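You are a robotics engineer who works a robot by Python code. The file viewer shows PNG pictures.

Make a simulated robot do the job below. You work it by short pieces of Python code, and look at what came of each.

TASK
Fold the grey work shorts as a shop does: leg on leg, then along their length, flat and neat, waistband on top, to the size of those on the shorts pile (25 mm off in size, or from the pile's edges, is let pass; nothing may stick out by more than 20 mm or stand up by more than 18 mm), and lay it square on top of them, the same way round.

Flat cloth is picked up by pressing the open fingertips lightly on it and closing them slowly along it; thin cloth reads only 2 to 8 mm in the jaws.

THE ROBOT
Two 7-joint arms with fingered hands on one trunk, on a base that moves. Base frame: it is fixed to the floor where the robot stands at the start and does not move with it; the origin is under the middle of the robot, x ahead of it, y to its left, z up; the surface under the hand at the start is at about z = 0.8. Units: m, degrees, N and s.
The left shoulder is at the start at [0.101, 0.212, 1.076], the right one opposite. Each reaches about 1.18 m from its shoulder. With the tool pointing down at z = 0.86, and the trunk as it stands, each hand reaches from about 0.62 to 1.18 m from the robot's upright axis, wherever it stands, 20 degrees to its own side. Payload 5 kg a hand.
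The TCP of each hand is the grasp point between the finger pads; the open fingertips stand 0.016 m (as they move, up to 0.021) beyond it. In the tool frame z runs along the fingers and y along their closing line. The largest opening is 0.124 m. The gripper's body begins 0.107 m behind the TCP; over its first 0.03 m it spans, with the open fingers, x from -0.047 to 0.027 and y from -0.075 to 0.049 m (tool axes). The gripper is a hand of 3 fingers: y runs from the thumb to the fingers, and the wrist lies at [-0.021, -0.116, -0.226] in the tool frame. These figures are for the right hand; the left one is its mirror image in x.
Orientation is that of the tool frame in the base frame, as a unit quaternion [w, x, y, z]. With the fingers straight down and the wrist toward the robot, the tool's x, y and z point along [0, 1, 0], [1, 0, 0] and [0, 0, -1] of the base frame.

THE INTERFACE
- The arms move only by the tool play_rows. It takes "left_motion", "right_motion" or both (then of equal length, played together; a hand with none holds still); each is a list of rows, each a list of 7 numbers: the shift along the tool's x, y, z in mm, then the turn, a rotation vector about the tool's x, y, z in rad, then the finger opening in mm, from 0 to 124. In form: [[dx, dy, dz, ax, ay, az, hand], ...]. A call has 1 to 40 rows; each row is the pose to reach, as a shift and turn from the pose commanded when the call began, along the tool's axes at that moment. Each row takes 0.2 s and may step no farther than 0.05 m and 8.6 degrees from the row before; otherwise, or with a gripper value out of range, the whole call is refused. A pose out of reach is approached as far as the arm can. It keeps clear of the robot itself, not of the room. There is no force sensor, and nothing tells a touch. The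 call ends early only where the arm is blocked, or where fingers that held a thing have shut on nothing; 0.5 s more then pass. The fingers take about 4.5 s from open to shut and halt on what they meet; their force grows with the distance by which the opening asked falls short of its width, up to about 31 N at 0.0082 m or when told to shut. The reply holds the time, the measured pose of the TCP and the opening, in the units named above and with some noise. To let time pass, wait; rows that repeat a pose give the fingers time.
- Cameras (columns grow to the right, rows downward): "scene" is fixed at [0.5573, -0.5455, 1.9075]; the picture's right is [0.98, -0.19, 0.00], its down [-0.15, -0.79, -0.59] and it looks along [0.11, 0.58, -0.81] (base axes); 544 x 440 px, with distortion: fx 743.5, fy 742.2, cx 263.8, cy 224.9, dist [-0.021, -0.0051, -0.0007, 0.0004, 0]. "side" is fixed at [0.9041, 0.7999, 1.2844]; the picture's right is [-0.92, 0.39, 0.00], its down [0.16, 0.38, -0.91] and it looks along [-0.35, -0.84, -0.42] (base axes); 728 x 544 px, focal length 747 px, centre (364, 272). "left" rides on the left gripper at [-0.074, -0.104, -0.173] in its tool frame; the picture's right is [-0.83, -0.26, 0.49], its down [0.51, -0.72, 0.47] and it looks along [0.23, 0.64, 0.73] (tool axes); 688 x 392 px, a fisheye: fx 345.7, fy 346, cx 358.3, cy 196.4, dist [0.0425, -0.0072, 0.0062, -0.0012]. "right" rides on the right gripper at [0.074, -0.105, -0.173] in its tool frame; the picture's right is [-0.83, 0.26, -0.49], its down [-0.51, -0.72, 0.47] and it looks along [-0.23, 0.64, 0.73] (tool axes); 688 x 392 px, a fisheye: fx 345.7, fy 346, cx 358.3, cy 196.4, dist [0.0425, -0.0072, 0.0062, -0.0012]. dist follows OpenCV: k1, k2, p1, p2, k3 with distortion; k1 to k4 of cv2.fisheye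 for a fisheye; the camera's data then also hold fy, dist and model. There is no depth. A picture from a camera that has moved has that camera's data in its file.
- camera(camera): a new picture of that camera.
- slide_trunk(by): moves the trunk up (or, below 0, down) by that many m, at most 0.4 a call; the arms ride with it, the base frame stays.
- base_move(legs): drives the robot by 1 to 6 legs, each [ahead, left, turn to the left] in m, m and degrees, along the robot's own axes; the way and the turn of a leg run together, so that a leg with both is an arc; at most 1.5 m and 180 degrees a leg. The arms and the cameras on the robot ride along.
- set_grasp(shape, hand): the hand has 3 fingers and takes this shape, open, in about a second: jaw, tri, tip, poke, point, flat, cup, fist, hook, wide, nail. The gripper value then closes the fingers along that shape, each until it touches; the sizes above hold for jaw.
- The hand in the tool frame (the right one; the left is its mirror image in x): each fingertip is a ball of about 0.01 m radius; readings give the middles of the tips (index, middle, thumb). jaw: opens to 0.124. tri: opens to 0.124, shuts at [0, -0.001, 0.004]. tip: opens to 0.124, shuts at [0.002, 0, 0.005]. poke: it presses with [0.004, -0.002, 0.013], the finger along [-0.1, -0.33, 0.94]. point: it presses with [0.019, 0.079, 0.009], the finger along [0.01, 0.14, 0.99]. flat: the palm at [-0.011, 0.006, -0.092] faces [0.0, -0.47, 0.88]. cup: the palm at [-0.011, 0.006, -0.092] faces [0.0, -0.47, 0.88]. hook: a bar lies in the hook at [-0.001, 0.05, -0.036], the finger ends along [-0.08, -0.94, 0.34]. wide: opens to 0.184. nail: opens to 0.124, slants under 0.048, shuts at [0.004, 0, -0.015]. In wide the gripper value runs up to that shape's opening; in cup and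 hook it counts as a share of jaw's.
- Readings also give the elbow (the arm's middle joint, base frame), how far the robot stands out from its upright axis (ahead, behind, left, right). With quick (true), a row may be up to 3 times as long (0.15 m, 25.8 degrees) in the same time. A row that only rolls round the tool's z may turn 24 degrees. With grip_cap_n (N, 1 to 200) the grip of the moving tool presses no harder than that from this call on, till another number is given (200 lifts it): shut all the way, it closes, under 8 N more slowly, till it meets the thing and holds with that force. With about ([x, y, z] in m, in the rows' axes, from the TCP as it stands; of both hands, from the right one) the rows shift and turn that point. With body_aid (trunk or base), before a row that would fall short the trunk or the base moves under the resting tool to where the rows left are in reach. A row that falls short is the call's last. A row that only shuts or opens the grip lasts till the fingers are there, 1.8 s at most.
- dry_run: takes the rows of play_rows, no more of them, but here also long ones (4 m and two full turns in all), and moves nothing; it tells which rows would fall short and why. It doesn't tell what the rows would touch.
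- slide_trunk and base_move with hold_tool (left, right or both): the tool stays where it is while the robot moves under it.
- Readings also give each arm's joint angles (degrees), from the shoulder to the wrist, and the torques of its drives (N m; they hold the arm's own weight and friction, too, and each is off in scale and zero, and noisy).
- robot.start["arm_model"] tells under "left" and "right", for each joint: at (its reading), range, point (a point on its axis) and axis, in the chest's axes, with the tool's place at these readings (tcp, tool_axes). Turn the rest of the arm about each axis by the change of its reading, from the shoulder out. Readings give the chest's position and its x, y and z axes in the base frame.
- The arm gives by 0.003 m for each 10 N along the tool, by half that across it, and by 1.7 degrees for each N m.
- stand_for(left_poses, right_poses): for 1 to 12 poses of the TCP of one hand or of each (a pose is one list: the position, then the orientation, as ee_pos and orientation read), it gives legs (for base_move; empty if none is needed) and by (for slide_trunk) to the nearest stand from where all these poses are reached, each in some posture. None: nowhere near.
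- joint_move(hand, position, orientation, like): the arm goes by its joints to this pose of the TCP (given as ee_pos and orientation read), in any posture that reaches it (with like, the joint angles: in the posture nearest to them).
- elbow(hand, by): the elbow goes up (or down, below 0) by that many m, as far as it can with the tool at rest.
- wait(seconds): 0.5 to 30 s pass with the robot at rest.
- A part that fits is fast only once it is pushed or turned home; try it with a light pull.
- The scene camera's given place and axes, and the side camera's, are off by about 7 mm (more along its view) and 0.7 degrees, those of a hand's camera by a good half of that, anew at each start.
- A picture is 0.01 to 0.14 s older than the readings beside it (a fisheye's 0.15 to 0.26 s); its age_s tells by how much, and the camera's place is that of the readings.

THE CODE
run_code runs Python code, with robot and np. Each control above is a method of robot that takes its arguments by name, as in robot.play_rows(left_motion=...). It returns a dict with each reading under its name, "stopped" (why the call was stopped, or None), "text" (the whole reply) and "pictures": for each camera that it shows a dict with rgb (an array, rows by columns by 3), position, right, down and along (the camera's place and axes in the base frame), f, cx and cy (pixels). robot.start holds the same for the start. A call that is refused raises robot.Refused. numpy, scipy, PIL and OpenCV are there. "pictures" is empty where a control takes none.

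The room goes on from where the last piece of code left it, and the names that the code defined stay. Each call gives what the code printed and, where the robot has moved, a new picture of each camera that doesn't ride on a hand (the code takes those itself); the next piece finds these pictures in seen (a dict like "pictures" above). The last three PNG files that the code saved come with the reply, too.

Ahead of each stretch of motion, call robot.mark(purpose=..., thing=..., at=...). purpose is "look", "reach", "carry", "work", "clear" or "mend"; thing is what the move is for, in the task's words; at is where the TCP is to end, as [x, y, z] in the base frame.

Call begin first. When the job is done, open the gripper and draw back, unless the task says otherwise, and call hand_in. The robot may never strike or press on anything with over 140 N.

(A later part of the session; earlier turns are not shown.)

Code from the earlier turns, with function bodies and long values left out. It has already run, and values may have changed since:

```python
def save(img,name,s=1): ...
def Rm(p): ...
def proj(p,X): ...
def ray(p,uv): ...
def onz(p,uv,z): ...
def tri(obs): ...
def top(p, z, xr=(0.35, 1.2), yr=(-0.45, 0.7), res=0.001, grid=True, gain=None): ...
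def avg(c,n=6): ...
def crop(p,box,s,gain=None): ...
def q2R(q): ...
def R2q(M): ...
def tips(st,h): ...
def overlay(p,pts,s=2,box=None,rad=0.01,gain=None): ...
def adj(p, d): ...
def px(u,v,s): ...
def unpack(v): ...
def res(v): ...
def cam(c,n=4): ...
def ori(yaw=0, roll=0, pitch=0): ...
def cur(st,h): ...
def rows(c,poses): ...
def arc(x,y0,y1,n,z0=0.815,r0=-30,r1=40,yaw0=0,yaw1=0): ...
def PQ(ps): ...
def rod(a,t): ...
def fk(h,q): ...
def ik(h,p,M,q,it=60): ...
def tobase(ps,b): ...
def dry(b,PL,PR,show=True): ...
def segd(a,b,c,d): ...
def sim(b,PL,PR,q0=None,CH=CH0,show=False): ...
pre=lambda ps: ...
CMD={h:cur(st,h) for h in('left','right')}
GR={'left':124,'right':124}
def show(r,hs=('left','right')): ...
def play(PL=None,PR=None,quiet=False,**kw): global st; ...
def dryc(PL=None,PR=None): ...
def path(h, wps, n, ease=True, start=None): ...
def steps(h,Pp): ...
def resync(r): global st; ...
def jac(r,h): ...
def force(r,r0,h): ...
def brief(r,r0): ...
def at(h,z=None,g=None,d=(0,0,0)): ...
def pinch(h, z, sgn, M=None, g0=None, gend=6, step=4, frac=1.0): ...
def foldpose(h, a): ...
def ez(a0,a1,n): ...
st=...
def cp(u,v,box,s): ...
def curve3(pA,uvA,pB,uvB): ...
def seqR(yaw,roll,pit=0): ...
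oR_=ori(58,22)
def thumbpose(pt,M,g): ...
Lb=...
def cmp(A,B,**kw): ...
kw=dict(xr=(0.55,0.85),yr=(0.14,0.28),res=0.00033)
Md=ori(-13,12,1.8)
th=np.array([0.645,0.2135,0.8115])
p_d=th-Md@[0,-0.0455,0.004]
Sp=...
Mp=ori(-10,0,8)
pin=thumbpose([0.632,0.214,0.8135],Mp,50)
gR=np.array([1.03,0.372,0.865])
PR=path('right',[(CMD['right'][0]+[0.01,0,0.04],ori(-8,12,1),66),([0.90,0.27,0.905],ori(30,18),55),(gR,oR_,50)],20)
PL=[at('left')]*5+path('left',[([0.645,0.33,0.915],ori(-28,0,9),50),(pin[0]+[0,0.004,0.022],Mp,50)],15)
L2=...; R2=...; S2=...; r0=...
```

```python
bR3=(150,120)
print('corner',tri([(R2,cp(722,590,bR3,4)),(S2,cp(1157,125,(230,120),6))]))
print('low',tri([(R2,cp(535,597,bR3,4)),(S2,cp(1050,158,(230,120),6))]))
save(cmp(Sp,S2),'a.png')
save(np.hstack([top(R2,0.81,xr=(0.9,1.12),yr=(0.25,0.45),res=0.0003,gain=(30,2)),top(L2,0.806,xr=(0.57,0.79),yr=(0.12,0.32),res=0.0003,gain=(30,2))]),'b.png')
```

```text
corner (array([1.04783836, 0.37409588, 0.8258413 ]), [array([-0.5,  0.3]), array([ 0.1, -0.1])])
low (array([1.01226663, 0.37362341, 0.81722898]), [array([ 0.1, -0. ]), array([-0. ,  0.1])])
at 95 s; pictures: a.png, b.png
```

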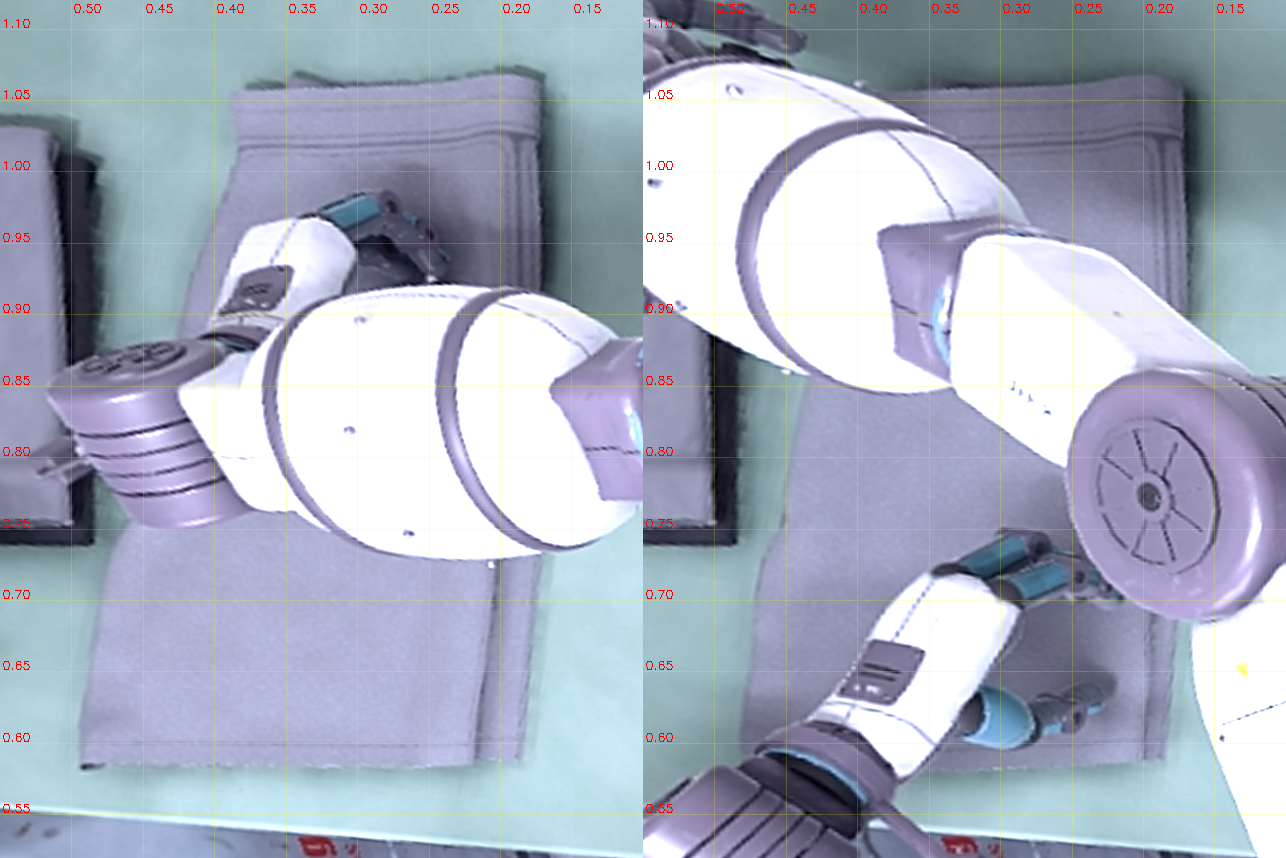

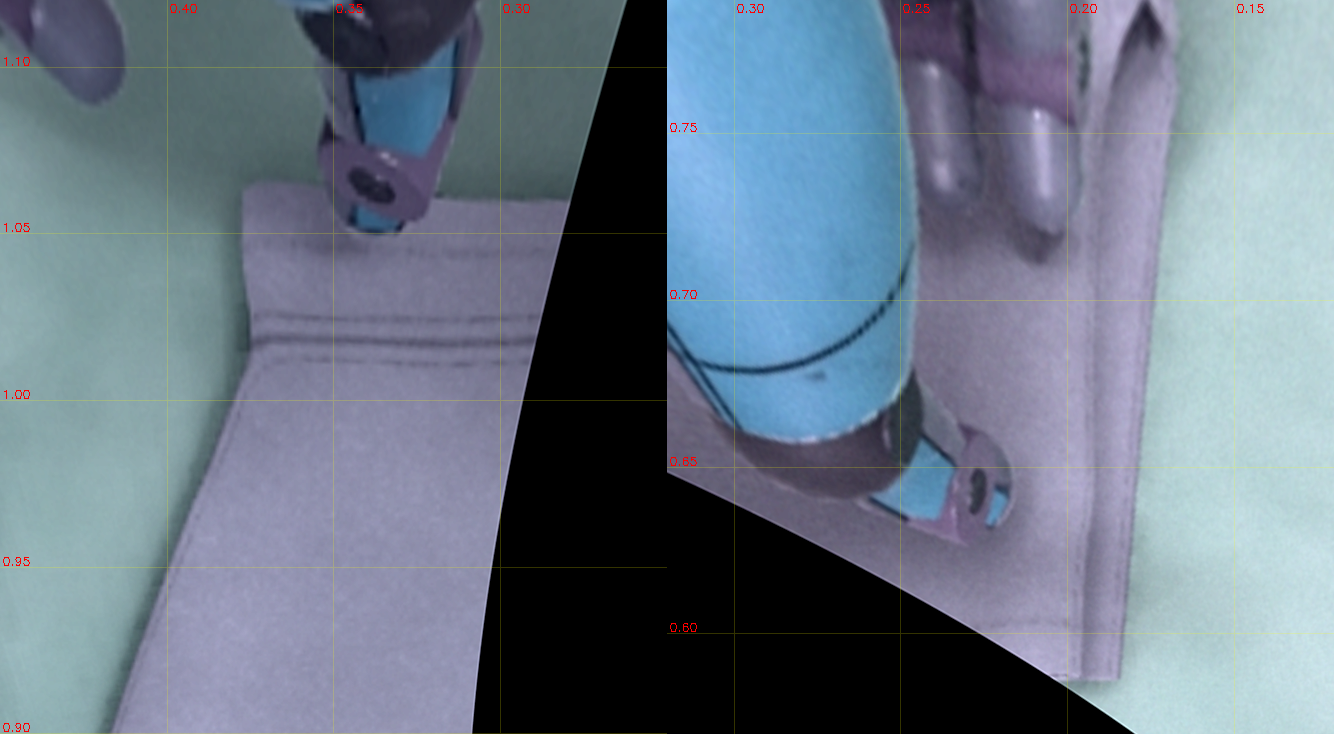

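```python
Mr=ori(56,20,-9)
def idxpose(pt,M,g,h='right'):
    return (np.array(pt,float)-M@[0.008 if h=='right' else -0.008,g/2000+0.0105,0.005],M,g)
yd=Mr[:,1].copy();yd[2]=0;yd/=np.linalg.norm(yd)
iF=np.array([1.033,0.369,0.8125])
PR=path('right',[idxpose(iF+yd*0.025,Mr,50)],6)
for g in (44,38,32,26,20,14,8,4):
    PR.append(idxpose(iF+yd*max(0,g-8)*0.0006,Mr,g))
l=PR[-1];PR+=[(l[0],Mr,0)]*3
pin=thumbpose([0.632,0.214,0.8118],Mp,50)
PL=path('left',[pin],6)
PR2=path('right',[(l[0]+[0.005,-0.008,0.004],Mr,0),(l[0]+[0.016,-0.029,0.005],Mr,0)],8,start=PR[-1])
print(steps('left',PL),steps('right',PR+PR2),l[0])
if dryc(PL,PR+PR2):
    Sp=S2
    r=play(PL,PR,grip_cap_n=10);brief(r,r0)
    Rq=cam('right',3)
    r=play(None,PR2)
    S2=cam('scene',5);L2=cam('left',6);R2=cam('right',6)
    save(cmp(Sp,S2),'a.png');save(np.vstack([Rq['rgb'],R2['rgb']]),'b.png',1.7);save(L2['rgb'],'c.png',2)
```

```text
(np.float64(0.005), np.float64(0.0)) (np.float64(0.009), np.float64(2.2)) [1.03081111 0.3565278  0.82171428]
dry: every row is in reach
t 101.1 stopped None base [0.0759, -0.0513, 22.1] chest [0.1543, -0.0166, 1.0881]
left [0.666  0.2083 0.8234] err mm [-0.2  0.3  3.7] deg [ 0.1  0.3 -0.1] open 0.0506 elbow [0.2749, 0.6089, 0.9449]
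   tips [[-0.0093, 0.0338, 0.0057], [0.0157, 0.0345, 0.0051], [-0.0001, -0.0362, 0.0034]] q [102.9, 46.4, -70.2, 131.5, 45.3, -72.6, 50.7] tau [27.79, 7.16, 13.81, 2.1, -0.05, 0.64, -0.13]
right [1.03   0.3559 0.8234] err mm [-0.8 -0.6  1.7] deg [ 0.2 -0.1  0. ] open 0.0069 elbow [0.6981, -0.0449, 1.1161]
   tips [[0.0084, 0.0107, 0.004], [-0.015, 0.0106, 0.0039], [0.0012, -0.0089, 0.0023]] q [132.8, 6.2, -108.5, 48.6, -98.4, 55.8, -169.4] tau [67.38, 4.11, 12.67, -3.38, -0.46, 0.04, -0.03]
left [0.666  0.2083 0.8234] err [-0.2  0.3  3.7] F [1.4 1.9 6.8] open 0.0506 tipz [0.0057, 0.0051, 0.0034] tau [27.79, 7.16, 13.81, 2.1, -0.05, 0.64, -0.13]
right [1.03   0.3559 0.8234] err [-0.8 -0.6  1.7] F [ 0.2  1.  -0.1] open 0.0069 tipz [0.004, 0.0039, 0.0023] tau [67.38, 4.11, 12.67, -3.38, -0.46, 0.04, -0.03]
t 103.4 stopped None base [0.0759, -0.0513, 22.1] chest [0.1542, -0.0165, 1.0881]
left [0.666  0.2084 0.8237] err mm [-0.2  0.4  4. ] deg [ 0.1  0.3 -0.1] open 0.0497 elbow [0.276, 0.609, 0.945]
   tips [[-0.0093, 0.0338, 0.0057], [0.0157, 0.0345, 0.0051], [0.0001, -0.0347, 0.0042]] q [102.9, 46.4, -70.2, 131.5, 45.4, -72.6, 50.7] tau [28.22, 6.42, 13.51, 2.16, 0.06, 0.34, -0.16]
right [1.0463 0.3274 0.828 ] err mm [-0.5 -0.1  1.3] deg [0.2 0.1 0. ] open 0.003 elbow [0.706, -0.0681, 1.1189]
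   tips [[0.0089, 0.0096, 0.0046], [-0.0168, 0.0069, 0.003], [0.0013, -0.0091, 0.0021]] q [133.1, 9.1, -108.1, 50.0, -98.1, 55.4, -171.1] tau [67.75, 4.44, 12.6, -4.22, -0.48, -0.13, -0.01]
at 103 s; pictures: scene, side, a.png, b.png, c.png
```

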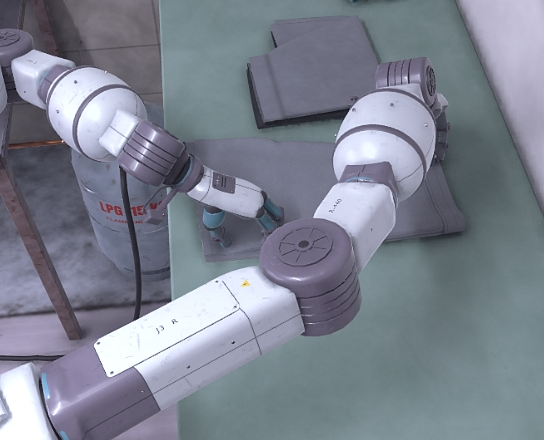

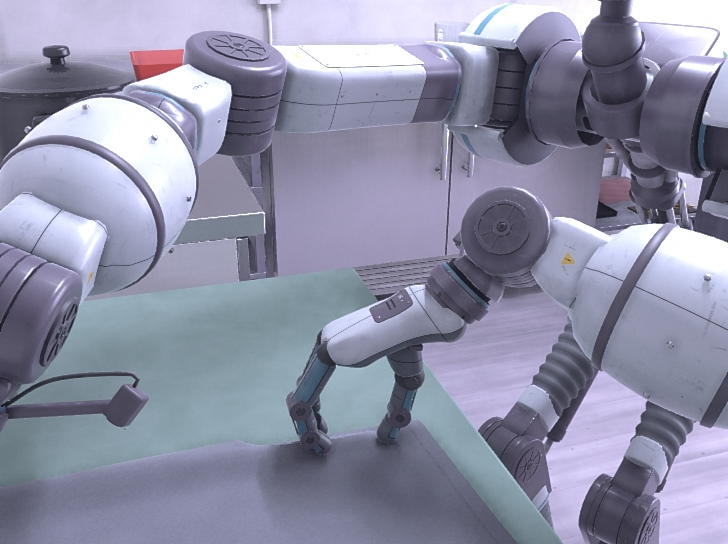

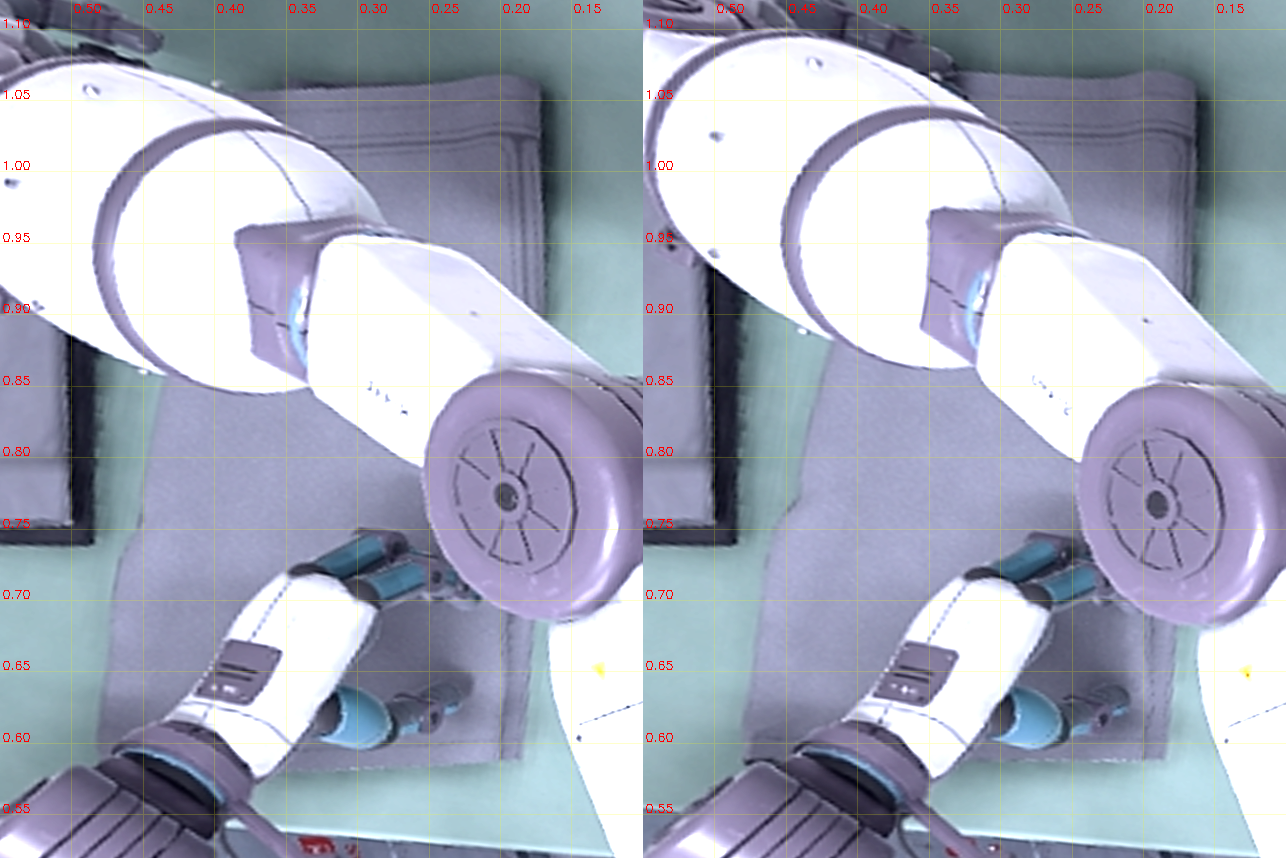

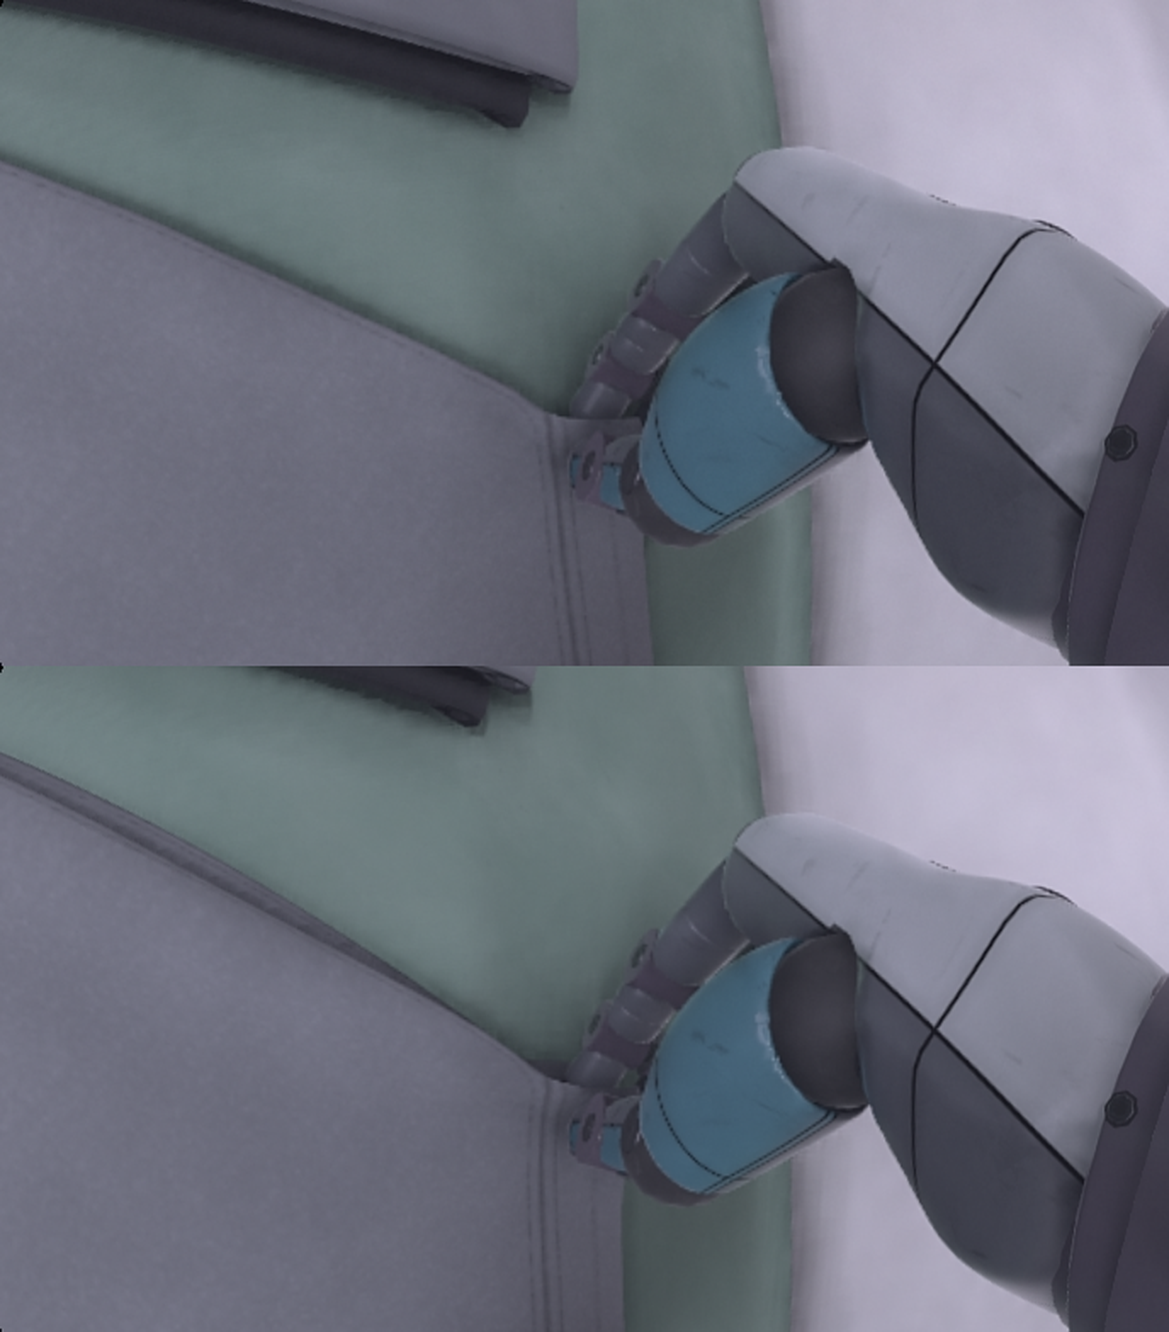

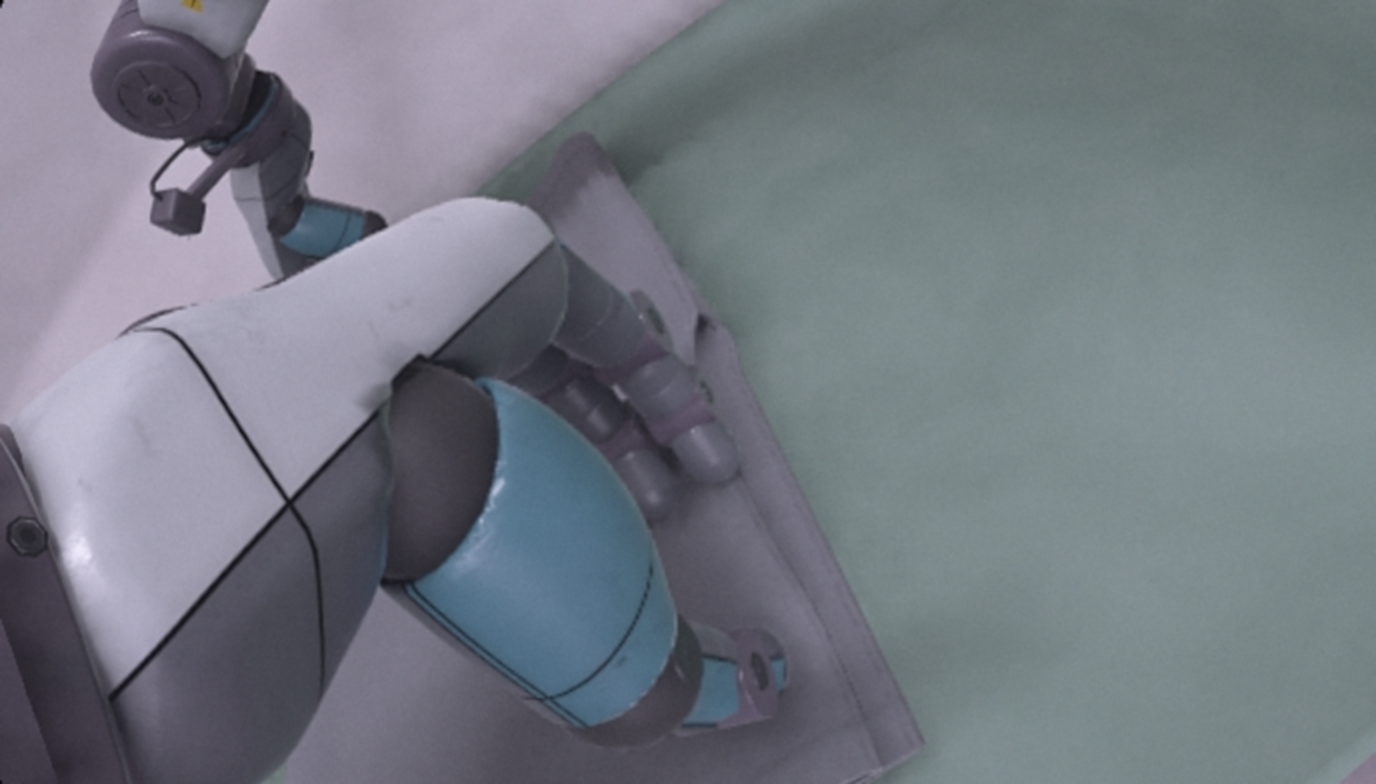

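```python
# wall shelf from two earlier left-camera views
ML=ori(-3,12,1.5);MR=ori(3,-12,1.5)
l=(CMD['right'][0],Mr,0)
PR=path('right',[(l[0]+[-0.005,0.002,-0.002],Mr,0)],2);l=PR[-1]
PR+=[(l[0]+[0,g*0.0003,g*0.00025],Mr,g) for g in (6,12,18,24)]
PR+=path('right',[(l[0]+[0.004,0.024,0.022],ori(54,19,-6),36),([1.04,0.29,0.89],ori(32,4,0),56),([1.04,0.19,0.875],MR,62)],18,start=PR[-1])
PL=[at('left')]*3+path('left',[([0.668,0.215,0.86],Mp,52),([0.76,0.36,0.90],ori(-14,10,5),58),([0.90,0.40,0.90],ori(-10,12,3),62)],21)
PL2=path('left',[([1.0,0.36,0.888],ori(-5,12,2),62),([1.04,0.325,0.875],ML,62)],9,start=PL[-1])
PL+=PL2;PR+=[PR[-1]]*(len(PL)-len(PR))
print(len(PL),steps('left',PL),steps('right',PR))
B=(0.076,-0.051,22.1)
print(sim(B,PL[::2],PR[::2],show=True));dryc(PL,PR)
for z in (1.36,1.40): print(z,onz(Lb if False else L2,[(0,0)],z))
```

```text
33 (np.float64(0.028), np.float64(1.5)) (np.float64(0.016), np.float64(4.7))
0 L e0.000 m12 j4 [0.27 0.61 0.95] R e0.006 m2 j7 [ 0.71 -0.07  1.1 ] d 0.25
1 L e0.000 m12 j4 [0.27 0.61 0.95] R e0.004 m2 j7 [ 0.71 -0.07  1.1 ] d 0.25
2 L e0.000 m12 j4 [0.28 0.61 0.96] R e0.006 m2 j7 [ 0.71 -0.07  1.11] d 0.23
3 L e0.000 m13 j4 [0.27 0.62 0.98] R e0.006 m2 j7 [ 0.7  -0.06  1.11] d 0.22
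4 L e0.000 m16 j4 [0.26 0.62 0.99] R e0.000 m4 j7 [ 0.7  -0.06  1.11] d 0.22
5 L e0.000 m21 j4 [0.24 0.63 0.99] R e0.000 m12 j7 [ 0.71 -0.08  1.12] d 0.20
6 L e0.000 m30 j4 [0.24 0.63 0.99] R e0.000 m21 j7 [ 0.72 -0.12  1.12] d 0.17
7 L e0.000 m38 j4 [0.26 0.62 0.98] R e0.000 m32 j7 [ 0.73 -0.17  1.12] d 0.16
8 L e0.000 m45 j4 [0.28 0.61 0.98] R e0.000 m39 j1 [ 0.73 -0.2   1.11] d 0.16
9 L e0.000 m49 j6 [0.31 0.6  0.98] R e0.000 m40 j1 [ 0.73 -0.23  1.1 ] d 0.17
10 L e0.000 m48 j6 [0.34 0.58 0.98] R e0.000 m41 j1 [ 0.73 -0.26  1.1 ] d 0.19
11 L e0.000 m48 j6 [0.36 0.57 0.98] R e0.000 m41 j1 [ 0.72 -0.27  1.09] d 0.20
12 L e0.000 m48 j6 [0.38 0.56 0.98] R e0.000 m42 j1 [ 0.72 -0.28  1.09] d 0.20
13 L e0.000 m48 j6 [0.41 0.53 0.99] R e0.000 m42 j1 [ 0.72 -0.28  1.09] d 0.18
14 L e0.000 m46 j2 [0.45 0.49 0.99] R e0.000 m42 j1 [ 0.72 -0.28  1.09] d 0.13
15 L e0.000 m40 j2 [0.47 0.46 1.  ] R e0.000 m42 j1 [ 0.72 -0.28  1.09] d 0.09
16 L e0.000 m37 j2 [0.49 0.44 1.  ] R e0.000 m42 j1 [ 0.72 -0.28  1.09] d 0.07
Lerr 0.000 Lmarg 12 Rerr 0.006 Rmarg 2 dist 0.07
dry: every row is in reach
1.36 [[1.36544499 0.54724743 1.36      ]]
1.4 [[1.45248847 0.58807098 1.4       ]]
at 103 s; pictures: scene, side
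```

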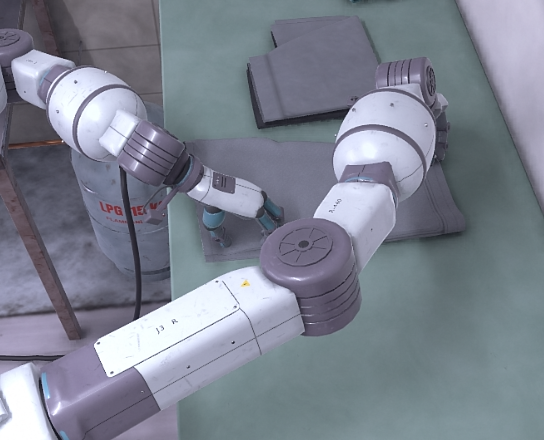

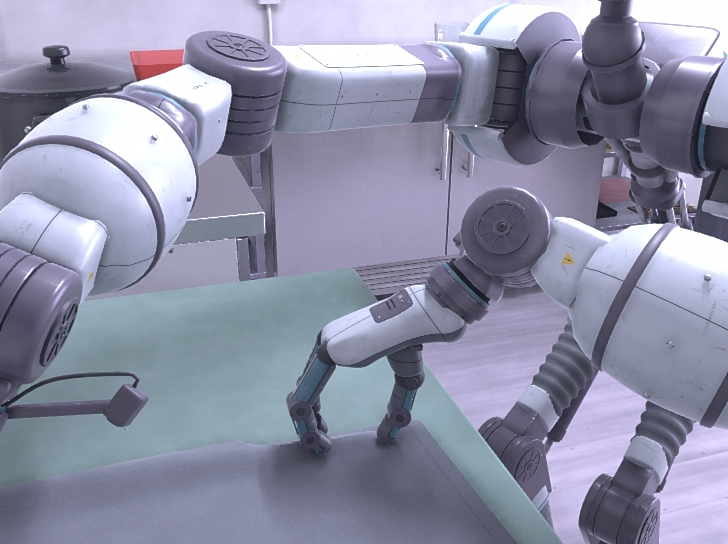

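```python
PL=[at('left')]*4+path('left',[([0.668,0.215,0.86],Mp,52),([0.73,0.37,0.90],ori(-14,10,5),58),([0.85,0.42,0.90],ori(-10,12,3),62)],20)
PR=PR[:24]
print(steps('left',PL),steps('right',PR),sim(B,PL[::2],PR[::2]))
if dryc(PL,PR):
    r=play(PL[:2],PR[:2],quiet=True)
    robot.mark(purpose='reach',thing="grey work shorts: waistband, both layers of both legs",at=[1.04,0.19,0.82])
    r=play(PL[2:],PR[2:])
    S2=cam('scene',5);L2=cam('left',6);R2=cam('right',6);D2=cam('side',5)
    save(np.hstack([top(p,0.806,xr=(0.52,1.12),yr=(0.1,0.55),res=0.0007,gain=(20,1.7)) for p in(L2,S2)]),'a.png')
    save(np.vstack([L2['rgb'],R2['rgb']]),'b.png',1.7);save(top(R2,0.806,xr=(0.92,1.12),yr=(0.12,0.45),res=0.0003,gain=(30,2)),'c.png')
```

```text
(np.float64(0.028), np.float64(1.5)) (np.float64(0.016), np.float64(4.7)) Lerr 0.000 Lmarg 12 Rerr 0.006 Rmarg 2 dist 0.20
dry: every row is in reach
t 108.9 stopped None base [0.0759, -0.0513, 22.1] chest [0.155, -0.0166, 1.0868]
left [0.8501 0.4191 0.9006] err mm [ 0.1 -0.9  0.6] deg [ 0.1 -0.1 -0.2] open 0.0612 elbow [0.3187, 0.6, 0.994]
   tips [[-0.0077, 0.0399, 0.0051], [0.0146, 0.0408, 0.004], [0.0002, -0.0423, 0.0034]] q [111.6, 42.3, -62.1, 86.1, 82.1, -65.2, 11.1] tau [43.97, 7.12, 19.91, 2.64, 0.2, 1.42, -0.17]
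right [1.0401 0.1903 0.8757] err mm [0.1 0.3 0.7] deg [-0.  -0.1 -0.2] open 0.0603 elbow [0.7161, -0.268, 1.1642]
   tips [[0.0094, 0.0401, 0.0048], [-0.0166, 0.0396, 0.0057], [0.0004, -0.0411, 0.0036]] q [140.7, 32.8, -110.9, 81.0, -112.1, 56.0, -97.7] tau [60.11, 1.61, 16.49, -1.2, -0.8, 0.1, -0.19]
at 109 s; pictures: scene, side, a.png, b.png, c.png
```

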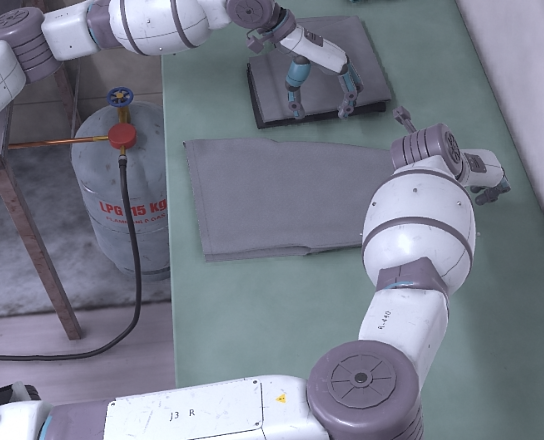

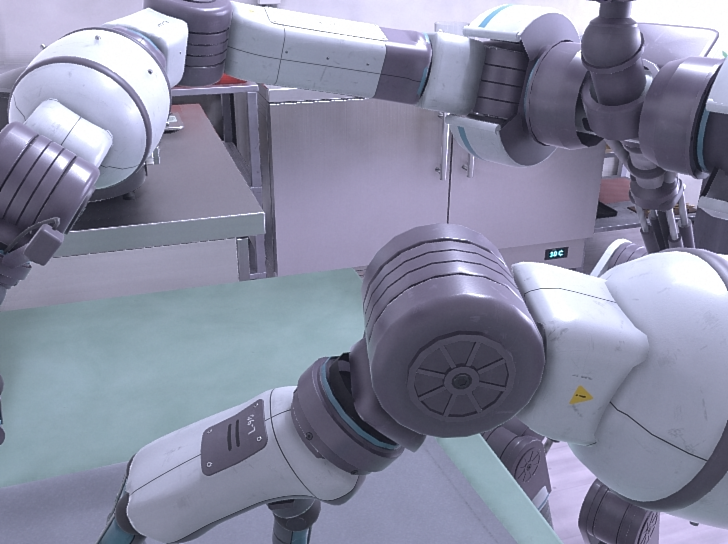

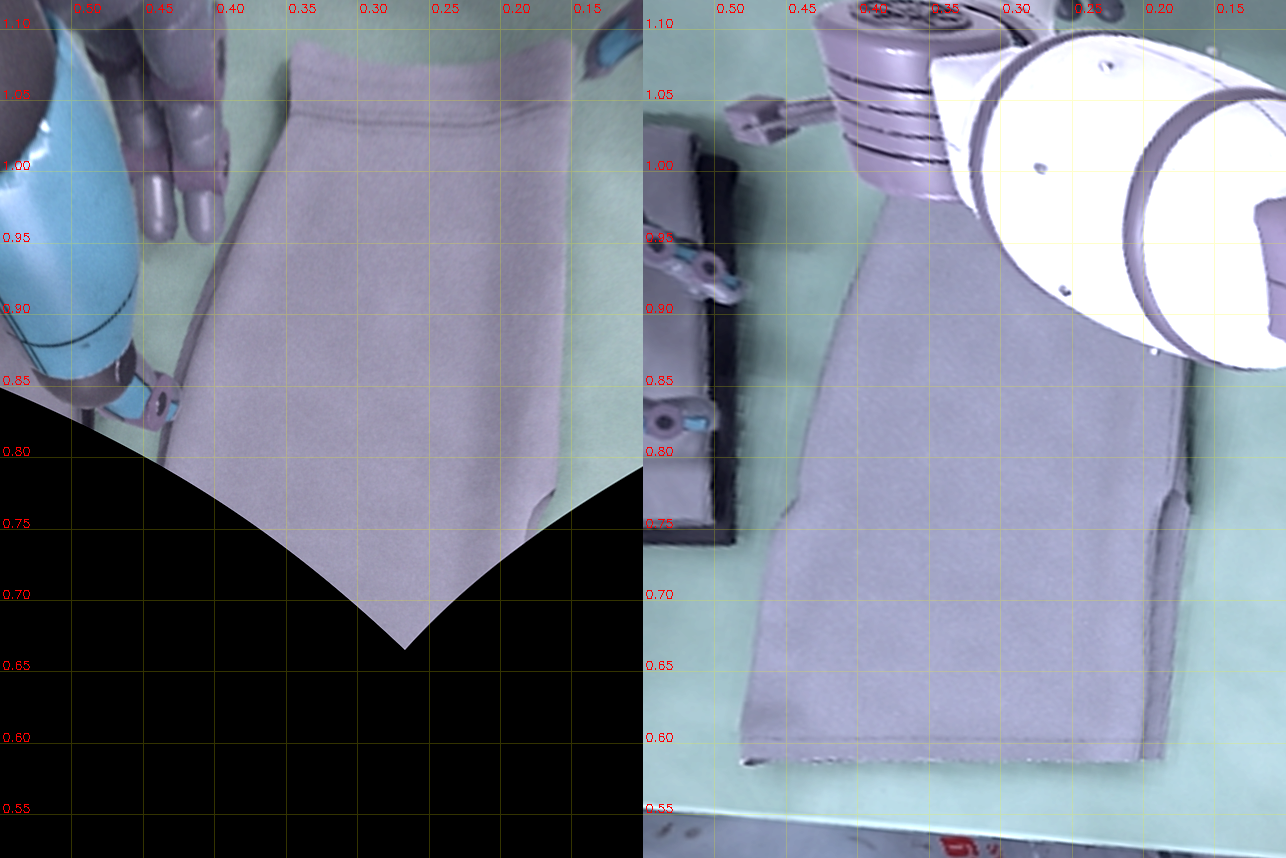

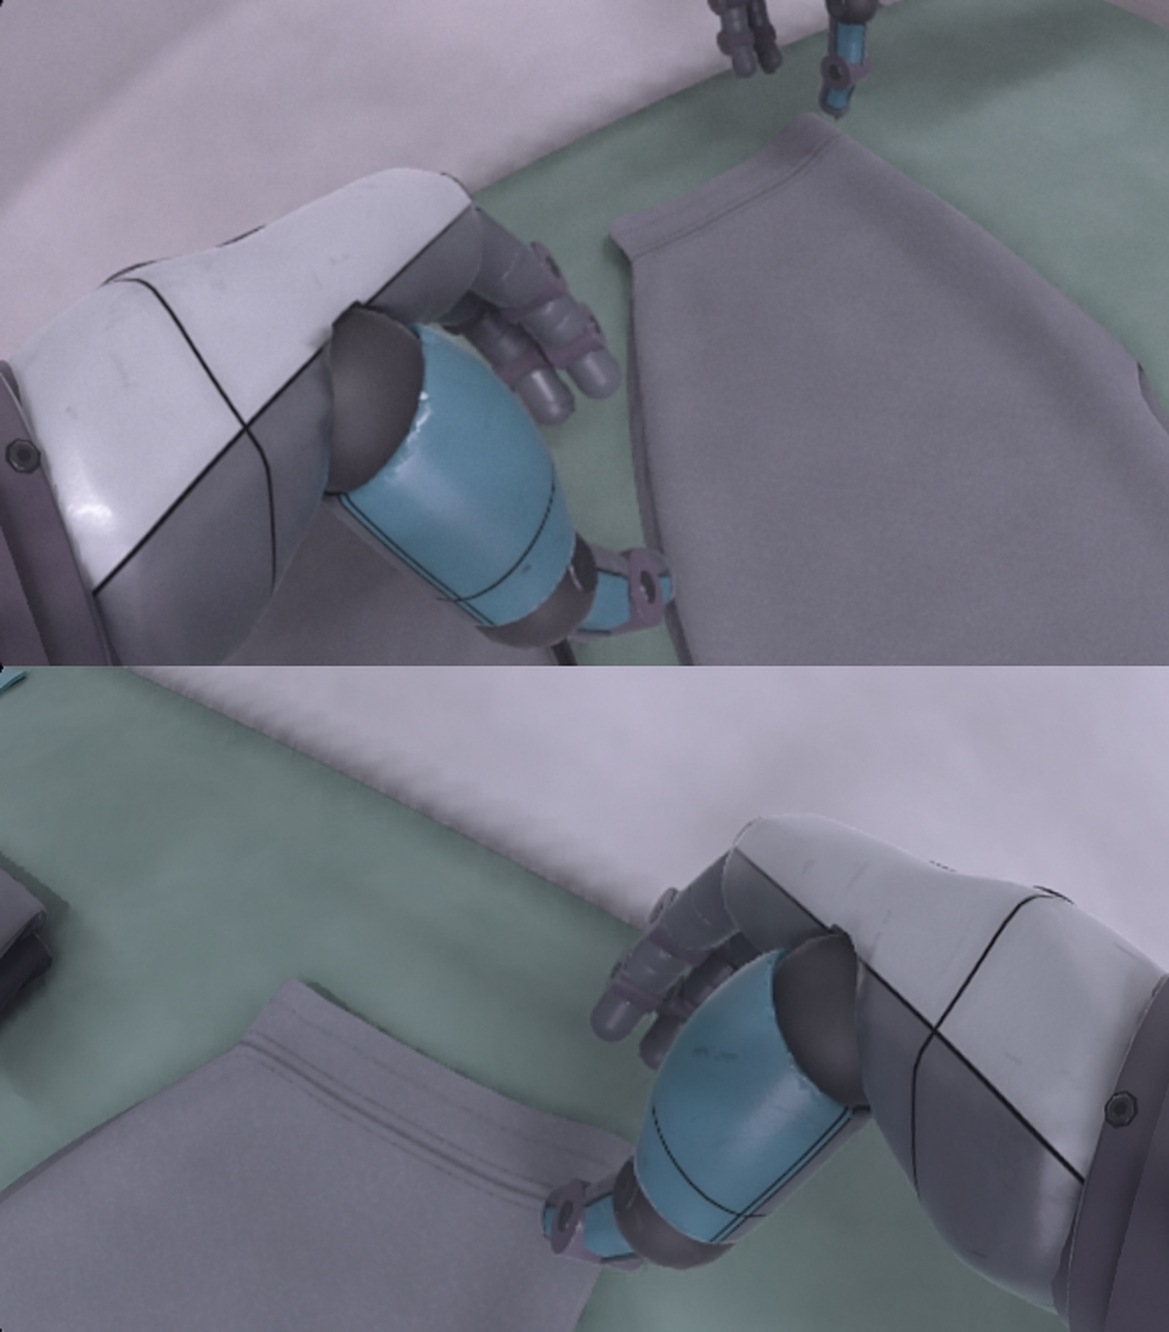

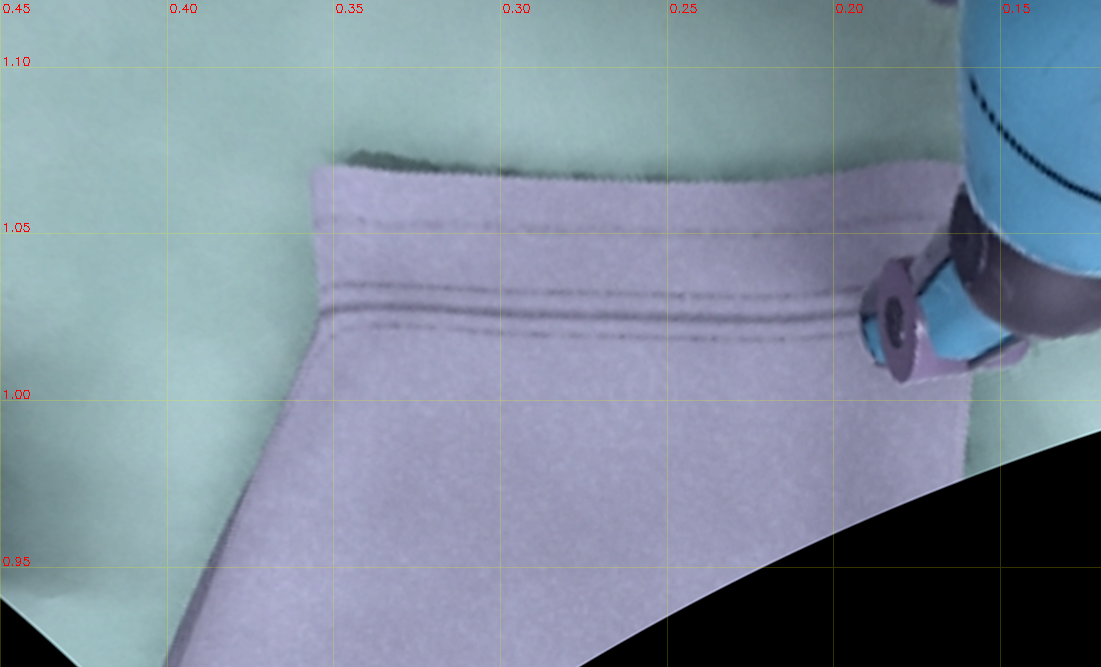

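```python
show(st);print(CMD['left'][0],CMD['right'][0],GR)
S2=cam('scene',5);L2=cam('left',8);R2=cam('right',8)
bl=(340,50);br=(110,160)
save(crop(L2,(340,50,520,180),7,(30,2.3)),'a.png');save(crop(R2,(110,160,390,340),5,(30,2.3)),'b.png')
print('outer top',tri([(L2,px(610,231,1.7)),(R2,px(290,980-392*1.7,1.7))]))
print('outer low',tri([(L2,px(632,262,1.7)),(R2,px(240,1043-392*1.7,1.7))]))
```

```text
t 108.9 stopped None base [0.0759, -0.0513, 22.1] chest [0.155, -0.0166, 1.0868]
left [0.8501 0.4191 0.9006] err mm [ 0.1 -0.9  0.6] deg [ 0.1 -0.1 -0.2] open 0.0612 elbow [0.3187, 0.6, 0.994]
   tips [[-0.0077, 0.0399, 0.0051], [0.0146, 0.0408, 0.004], [0.0002, -0.0423, 0.0034]] q [111.6, 42.3, -62.1, 86.1, 82.1, -65.2, 11.1] tau [43.97, 7.12, 19.91, 2.64, 0.2, 1.42, -0.17]
right [1.0401 0.1903 0.8757] err mm [0.1 0.3 0.7] deg [-0.  -0.1 -0.2] open 0.0603 elbow [0.7161, -0.268, 1.1642]
   tips [[0.0094, 0.0401, 0.0048], [-0.0166, 0.0396, 0.0057], [0.0004, -0.0411, 0.0036]] q [140.7, 32.8, -110.9, 81.0, -112.1, 56.0, -97.7] tau [60.11, 1.61, 16.49, -1.2, -0.8, 0.1, -0.19]
[0.85 0.42 0.9 ] [1.04  0.19  0.875] {'left': 62.0, 'right': 62.0}
outer top (array([1.0620694 , 0.34794296, 0.81989246]), [array([0.7, 0.4]), array([-0.2, -1.2])])
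outer low (array([1.02266612, 0.34874195, 0.81817764]), [array([1.7, 0.8]), array([-0.5, -2.8])])
at 109 s; pictures: a.png, b.png
```

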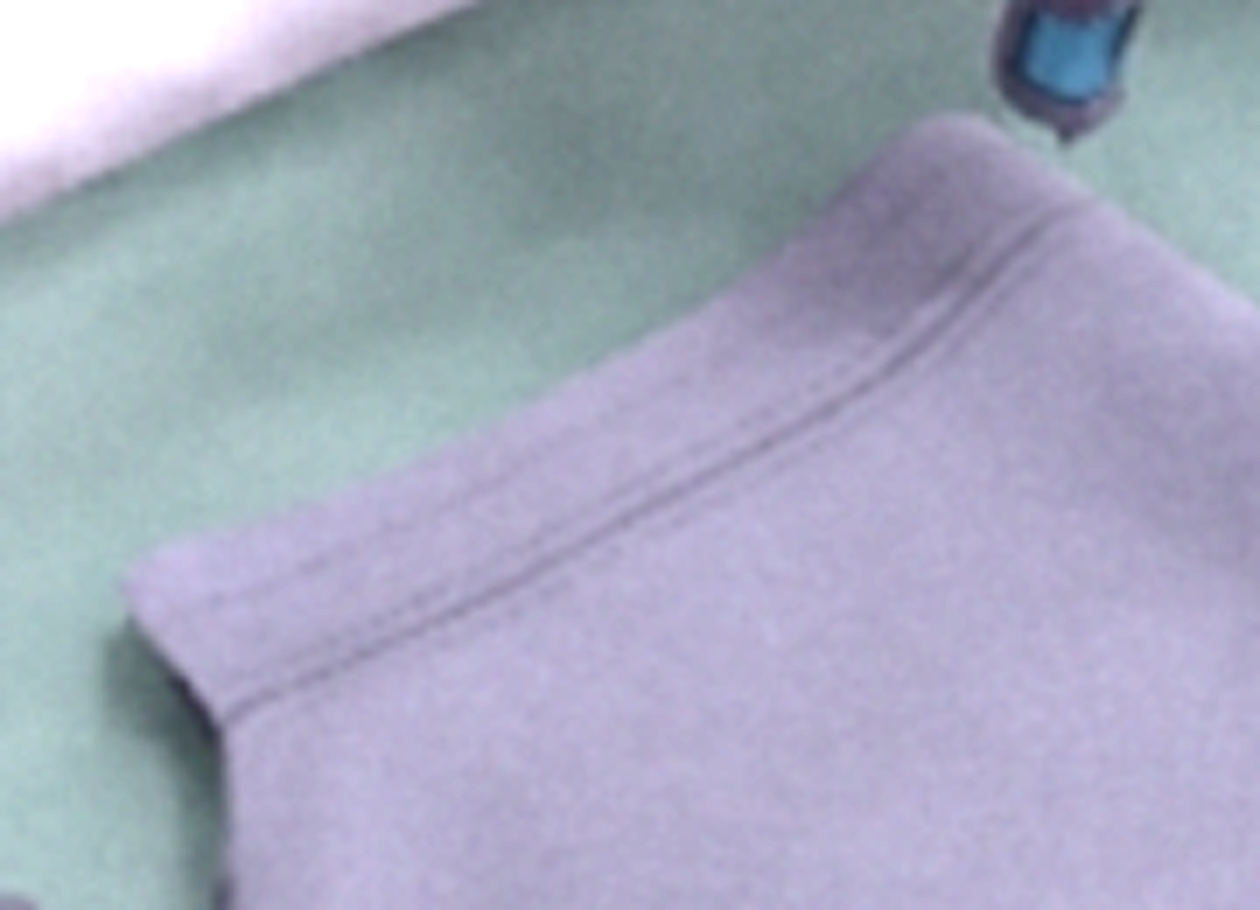

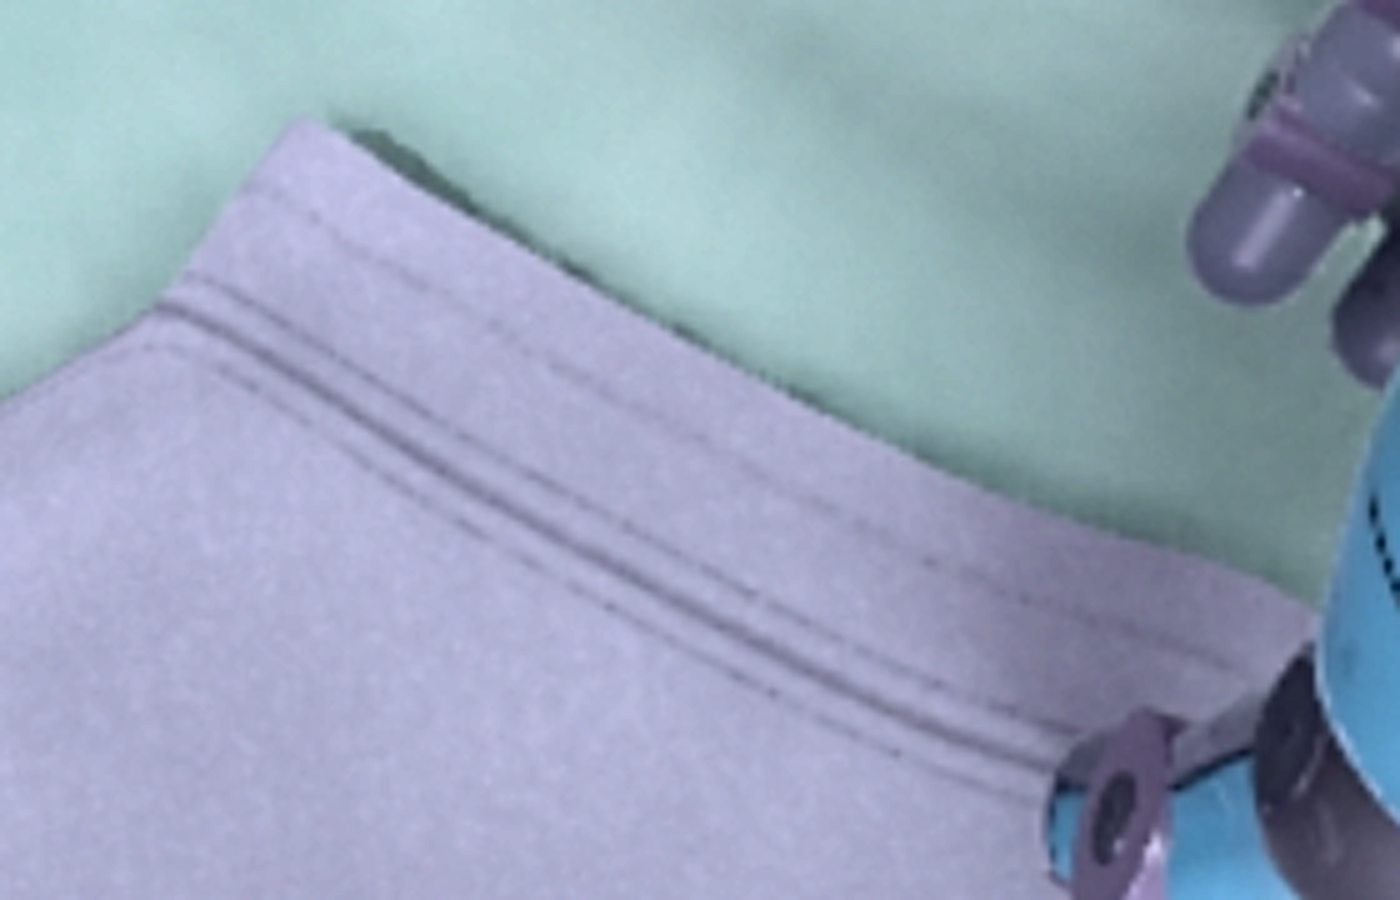

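```python
import inspect
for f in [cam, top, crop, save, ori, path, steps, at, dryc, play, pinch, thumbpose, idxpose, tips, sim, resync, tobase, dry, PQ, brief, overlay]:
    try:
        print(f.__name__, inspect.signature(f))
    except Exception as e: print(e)
S0=cam('scene',4); D0=cam('side',4)
save(S0['rgb'],'s.png',2); save(D0['rgb'],'d.png',1.5)
print(CMD, GR)
```

```text
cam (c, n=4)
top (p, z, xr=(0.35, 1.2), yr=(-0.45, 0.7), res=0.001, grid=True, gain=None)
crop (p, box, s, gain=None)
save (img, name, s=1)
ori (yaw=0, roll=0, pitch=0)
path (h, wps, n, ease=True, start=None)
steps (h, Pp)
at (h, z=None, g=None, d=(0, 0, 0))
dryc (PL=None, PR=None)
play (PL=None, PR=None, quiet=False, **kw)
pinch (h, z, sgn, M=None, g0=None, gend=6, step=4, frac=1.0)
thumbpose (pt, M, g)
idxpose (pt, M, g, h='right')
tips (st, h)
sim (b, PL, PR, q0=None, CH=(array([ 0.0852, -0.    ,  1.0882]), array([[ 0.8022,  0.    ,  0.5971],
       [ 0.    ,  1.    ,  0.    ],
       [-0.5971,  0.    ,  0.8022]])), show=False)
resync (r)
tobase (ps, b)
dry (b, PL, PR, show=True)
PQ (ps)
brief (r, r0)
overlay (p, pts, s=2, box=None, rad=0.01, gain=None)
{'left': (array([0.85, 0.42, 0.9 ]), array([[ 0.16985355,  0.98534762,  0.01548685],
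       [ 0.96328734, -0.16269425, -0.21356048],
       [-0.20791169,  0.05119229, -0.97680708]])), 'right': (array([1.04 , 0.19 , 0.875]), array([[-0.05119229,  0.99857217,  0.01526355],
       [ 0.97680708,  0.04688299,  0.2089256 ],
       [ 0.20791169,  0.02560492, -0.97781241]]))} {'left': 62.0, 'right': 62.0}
at 109 s; pictures: s.png, d.png
```

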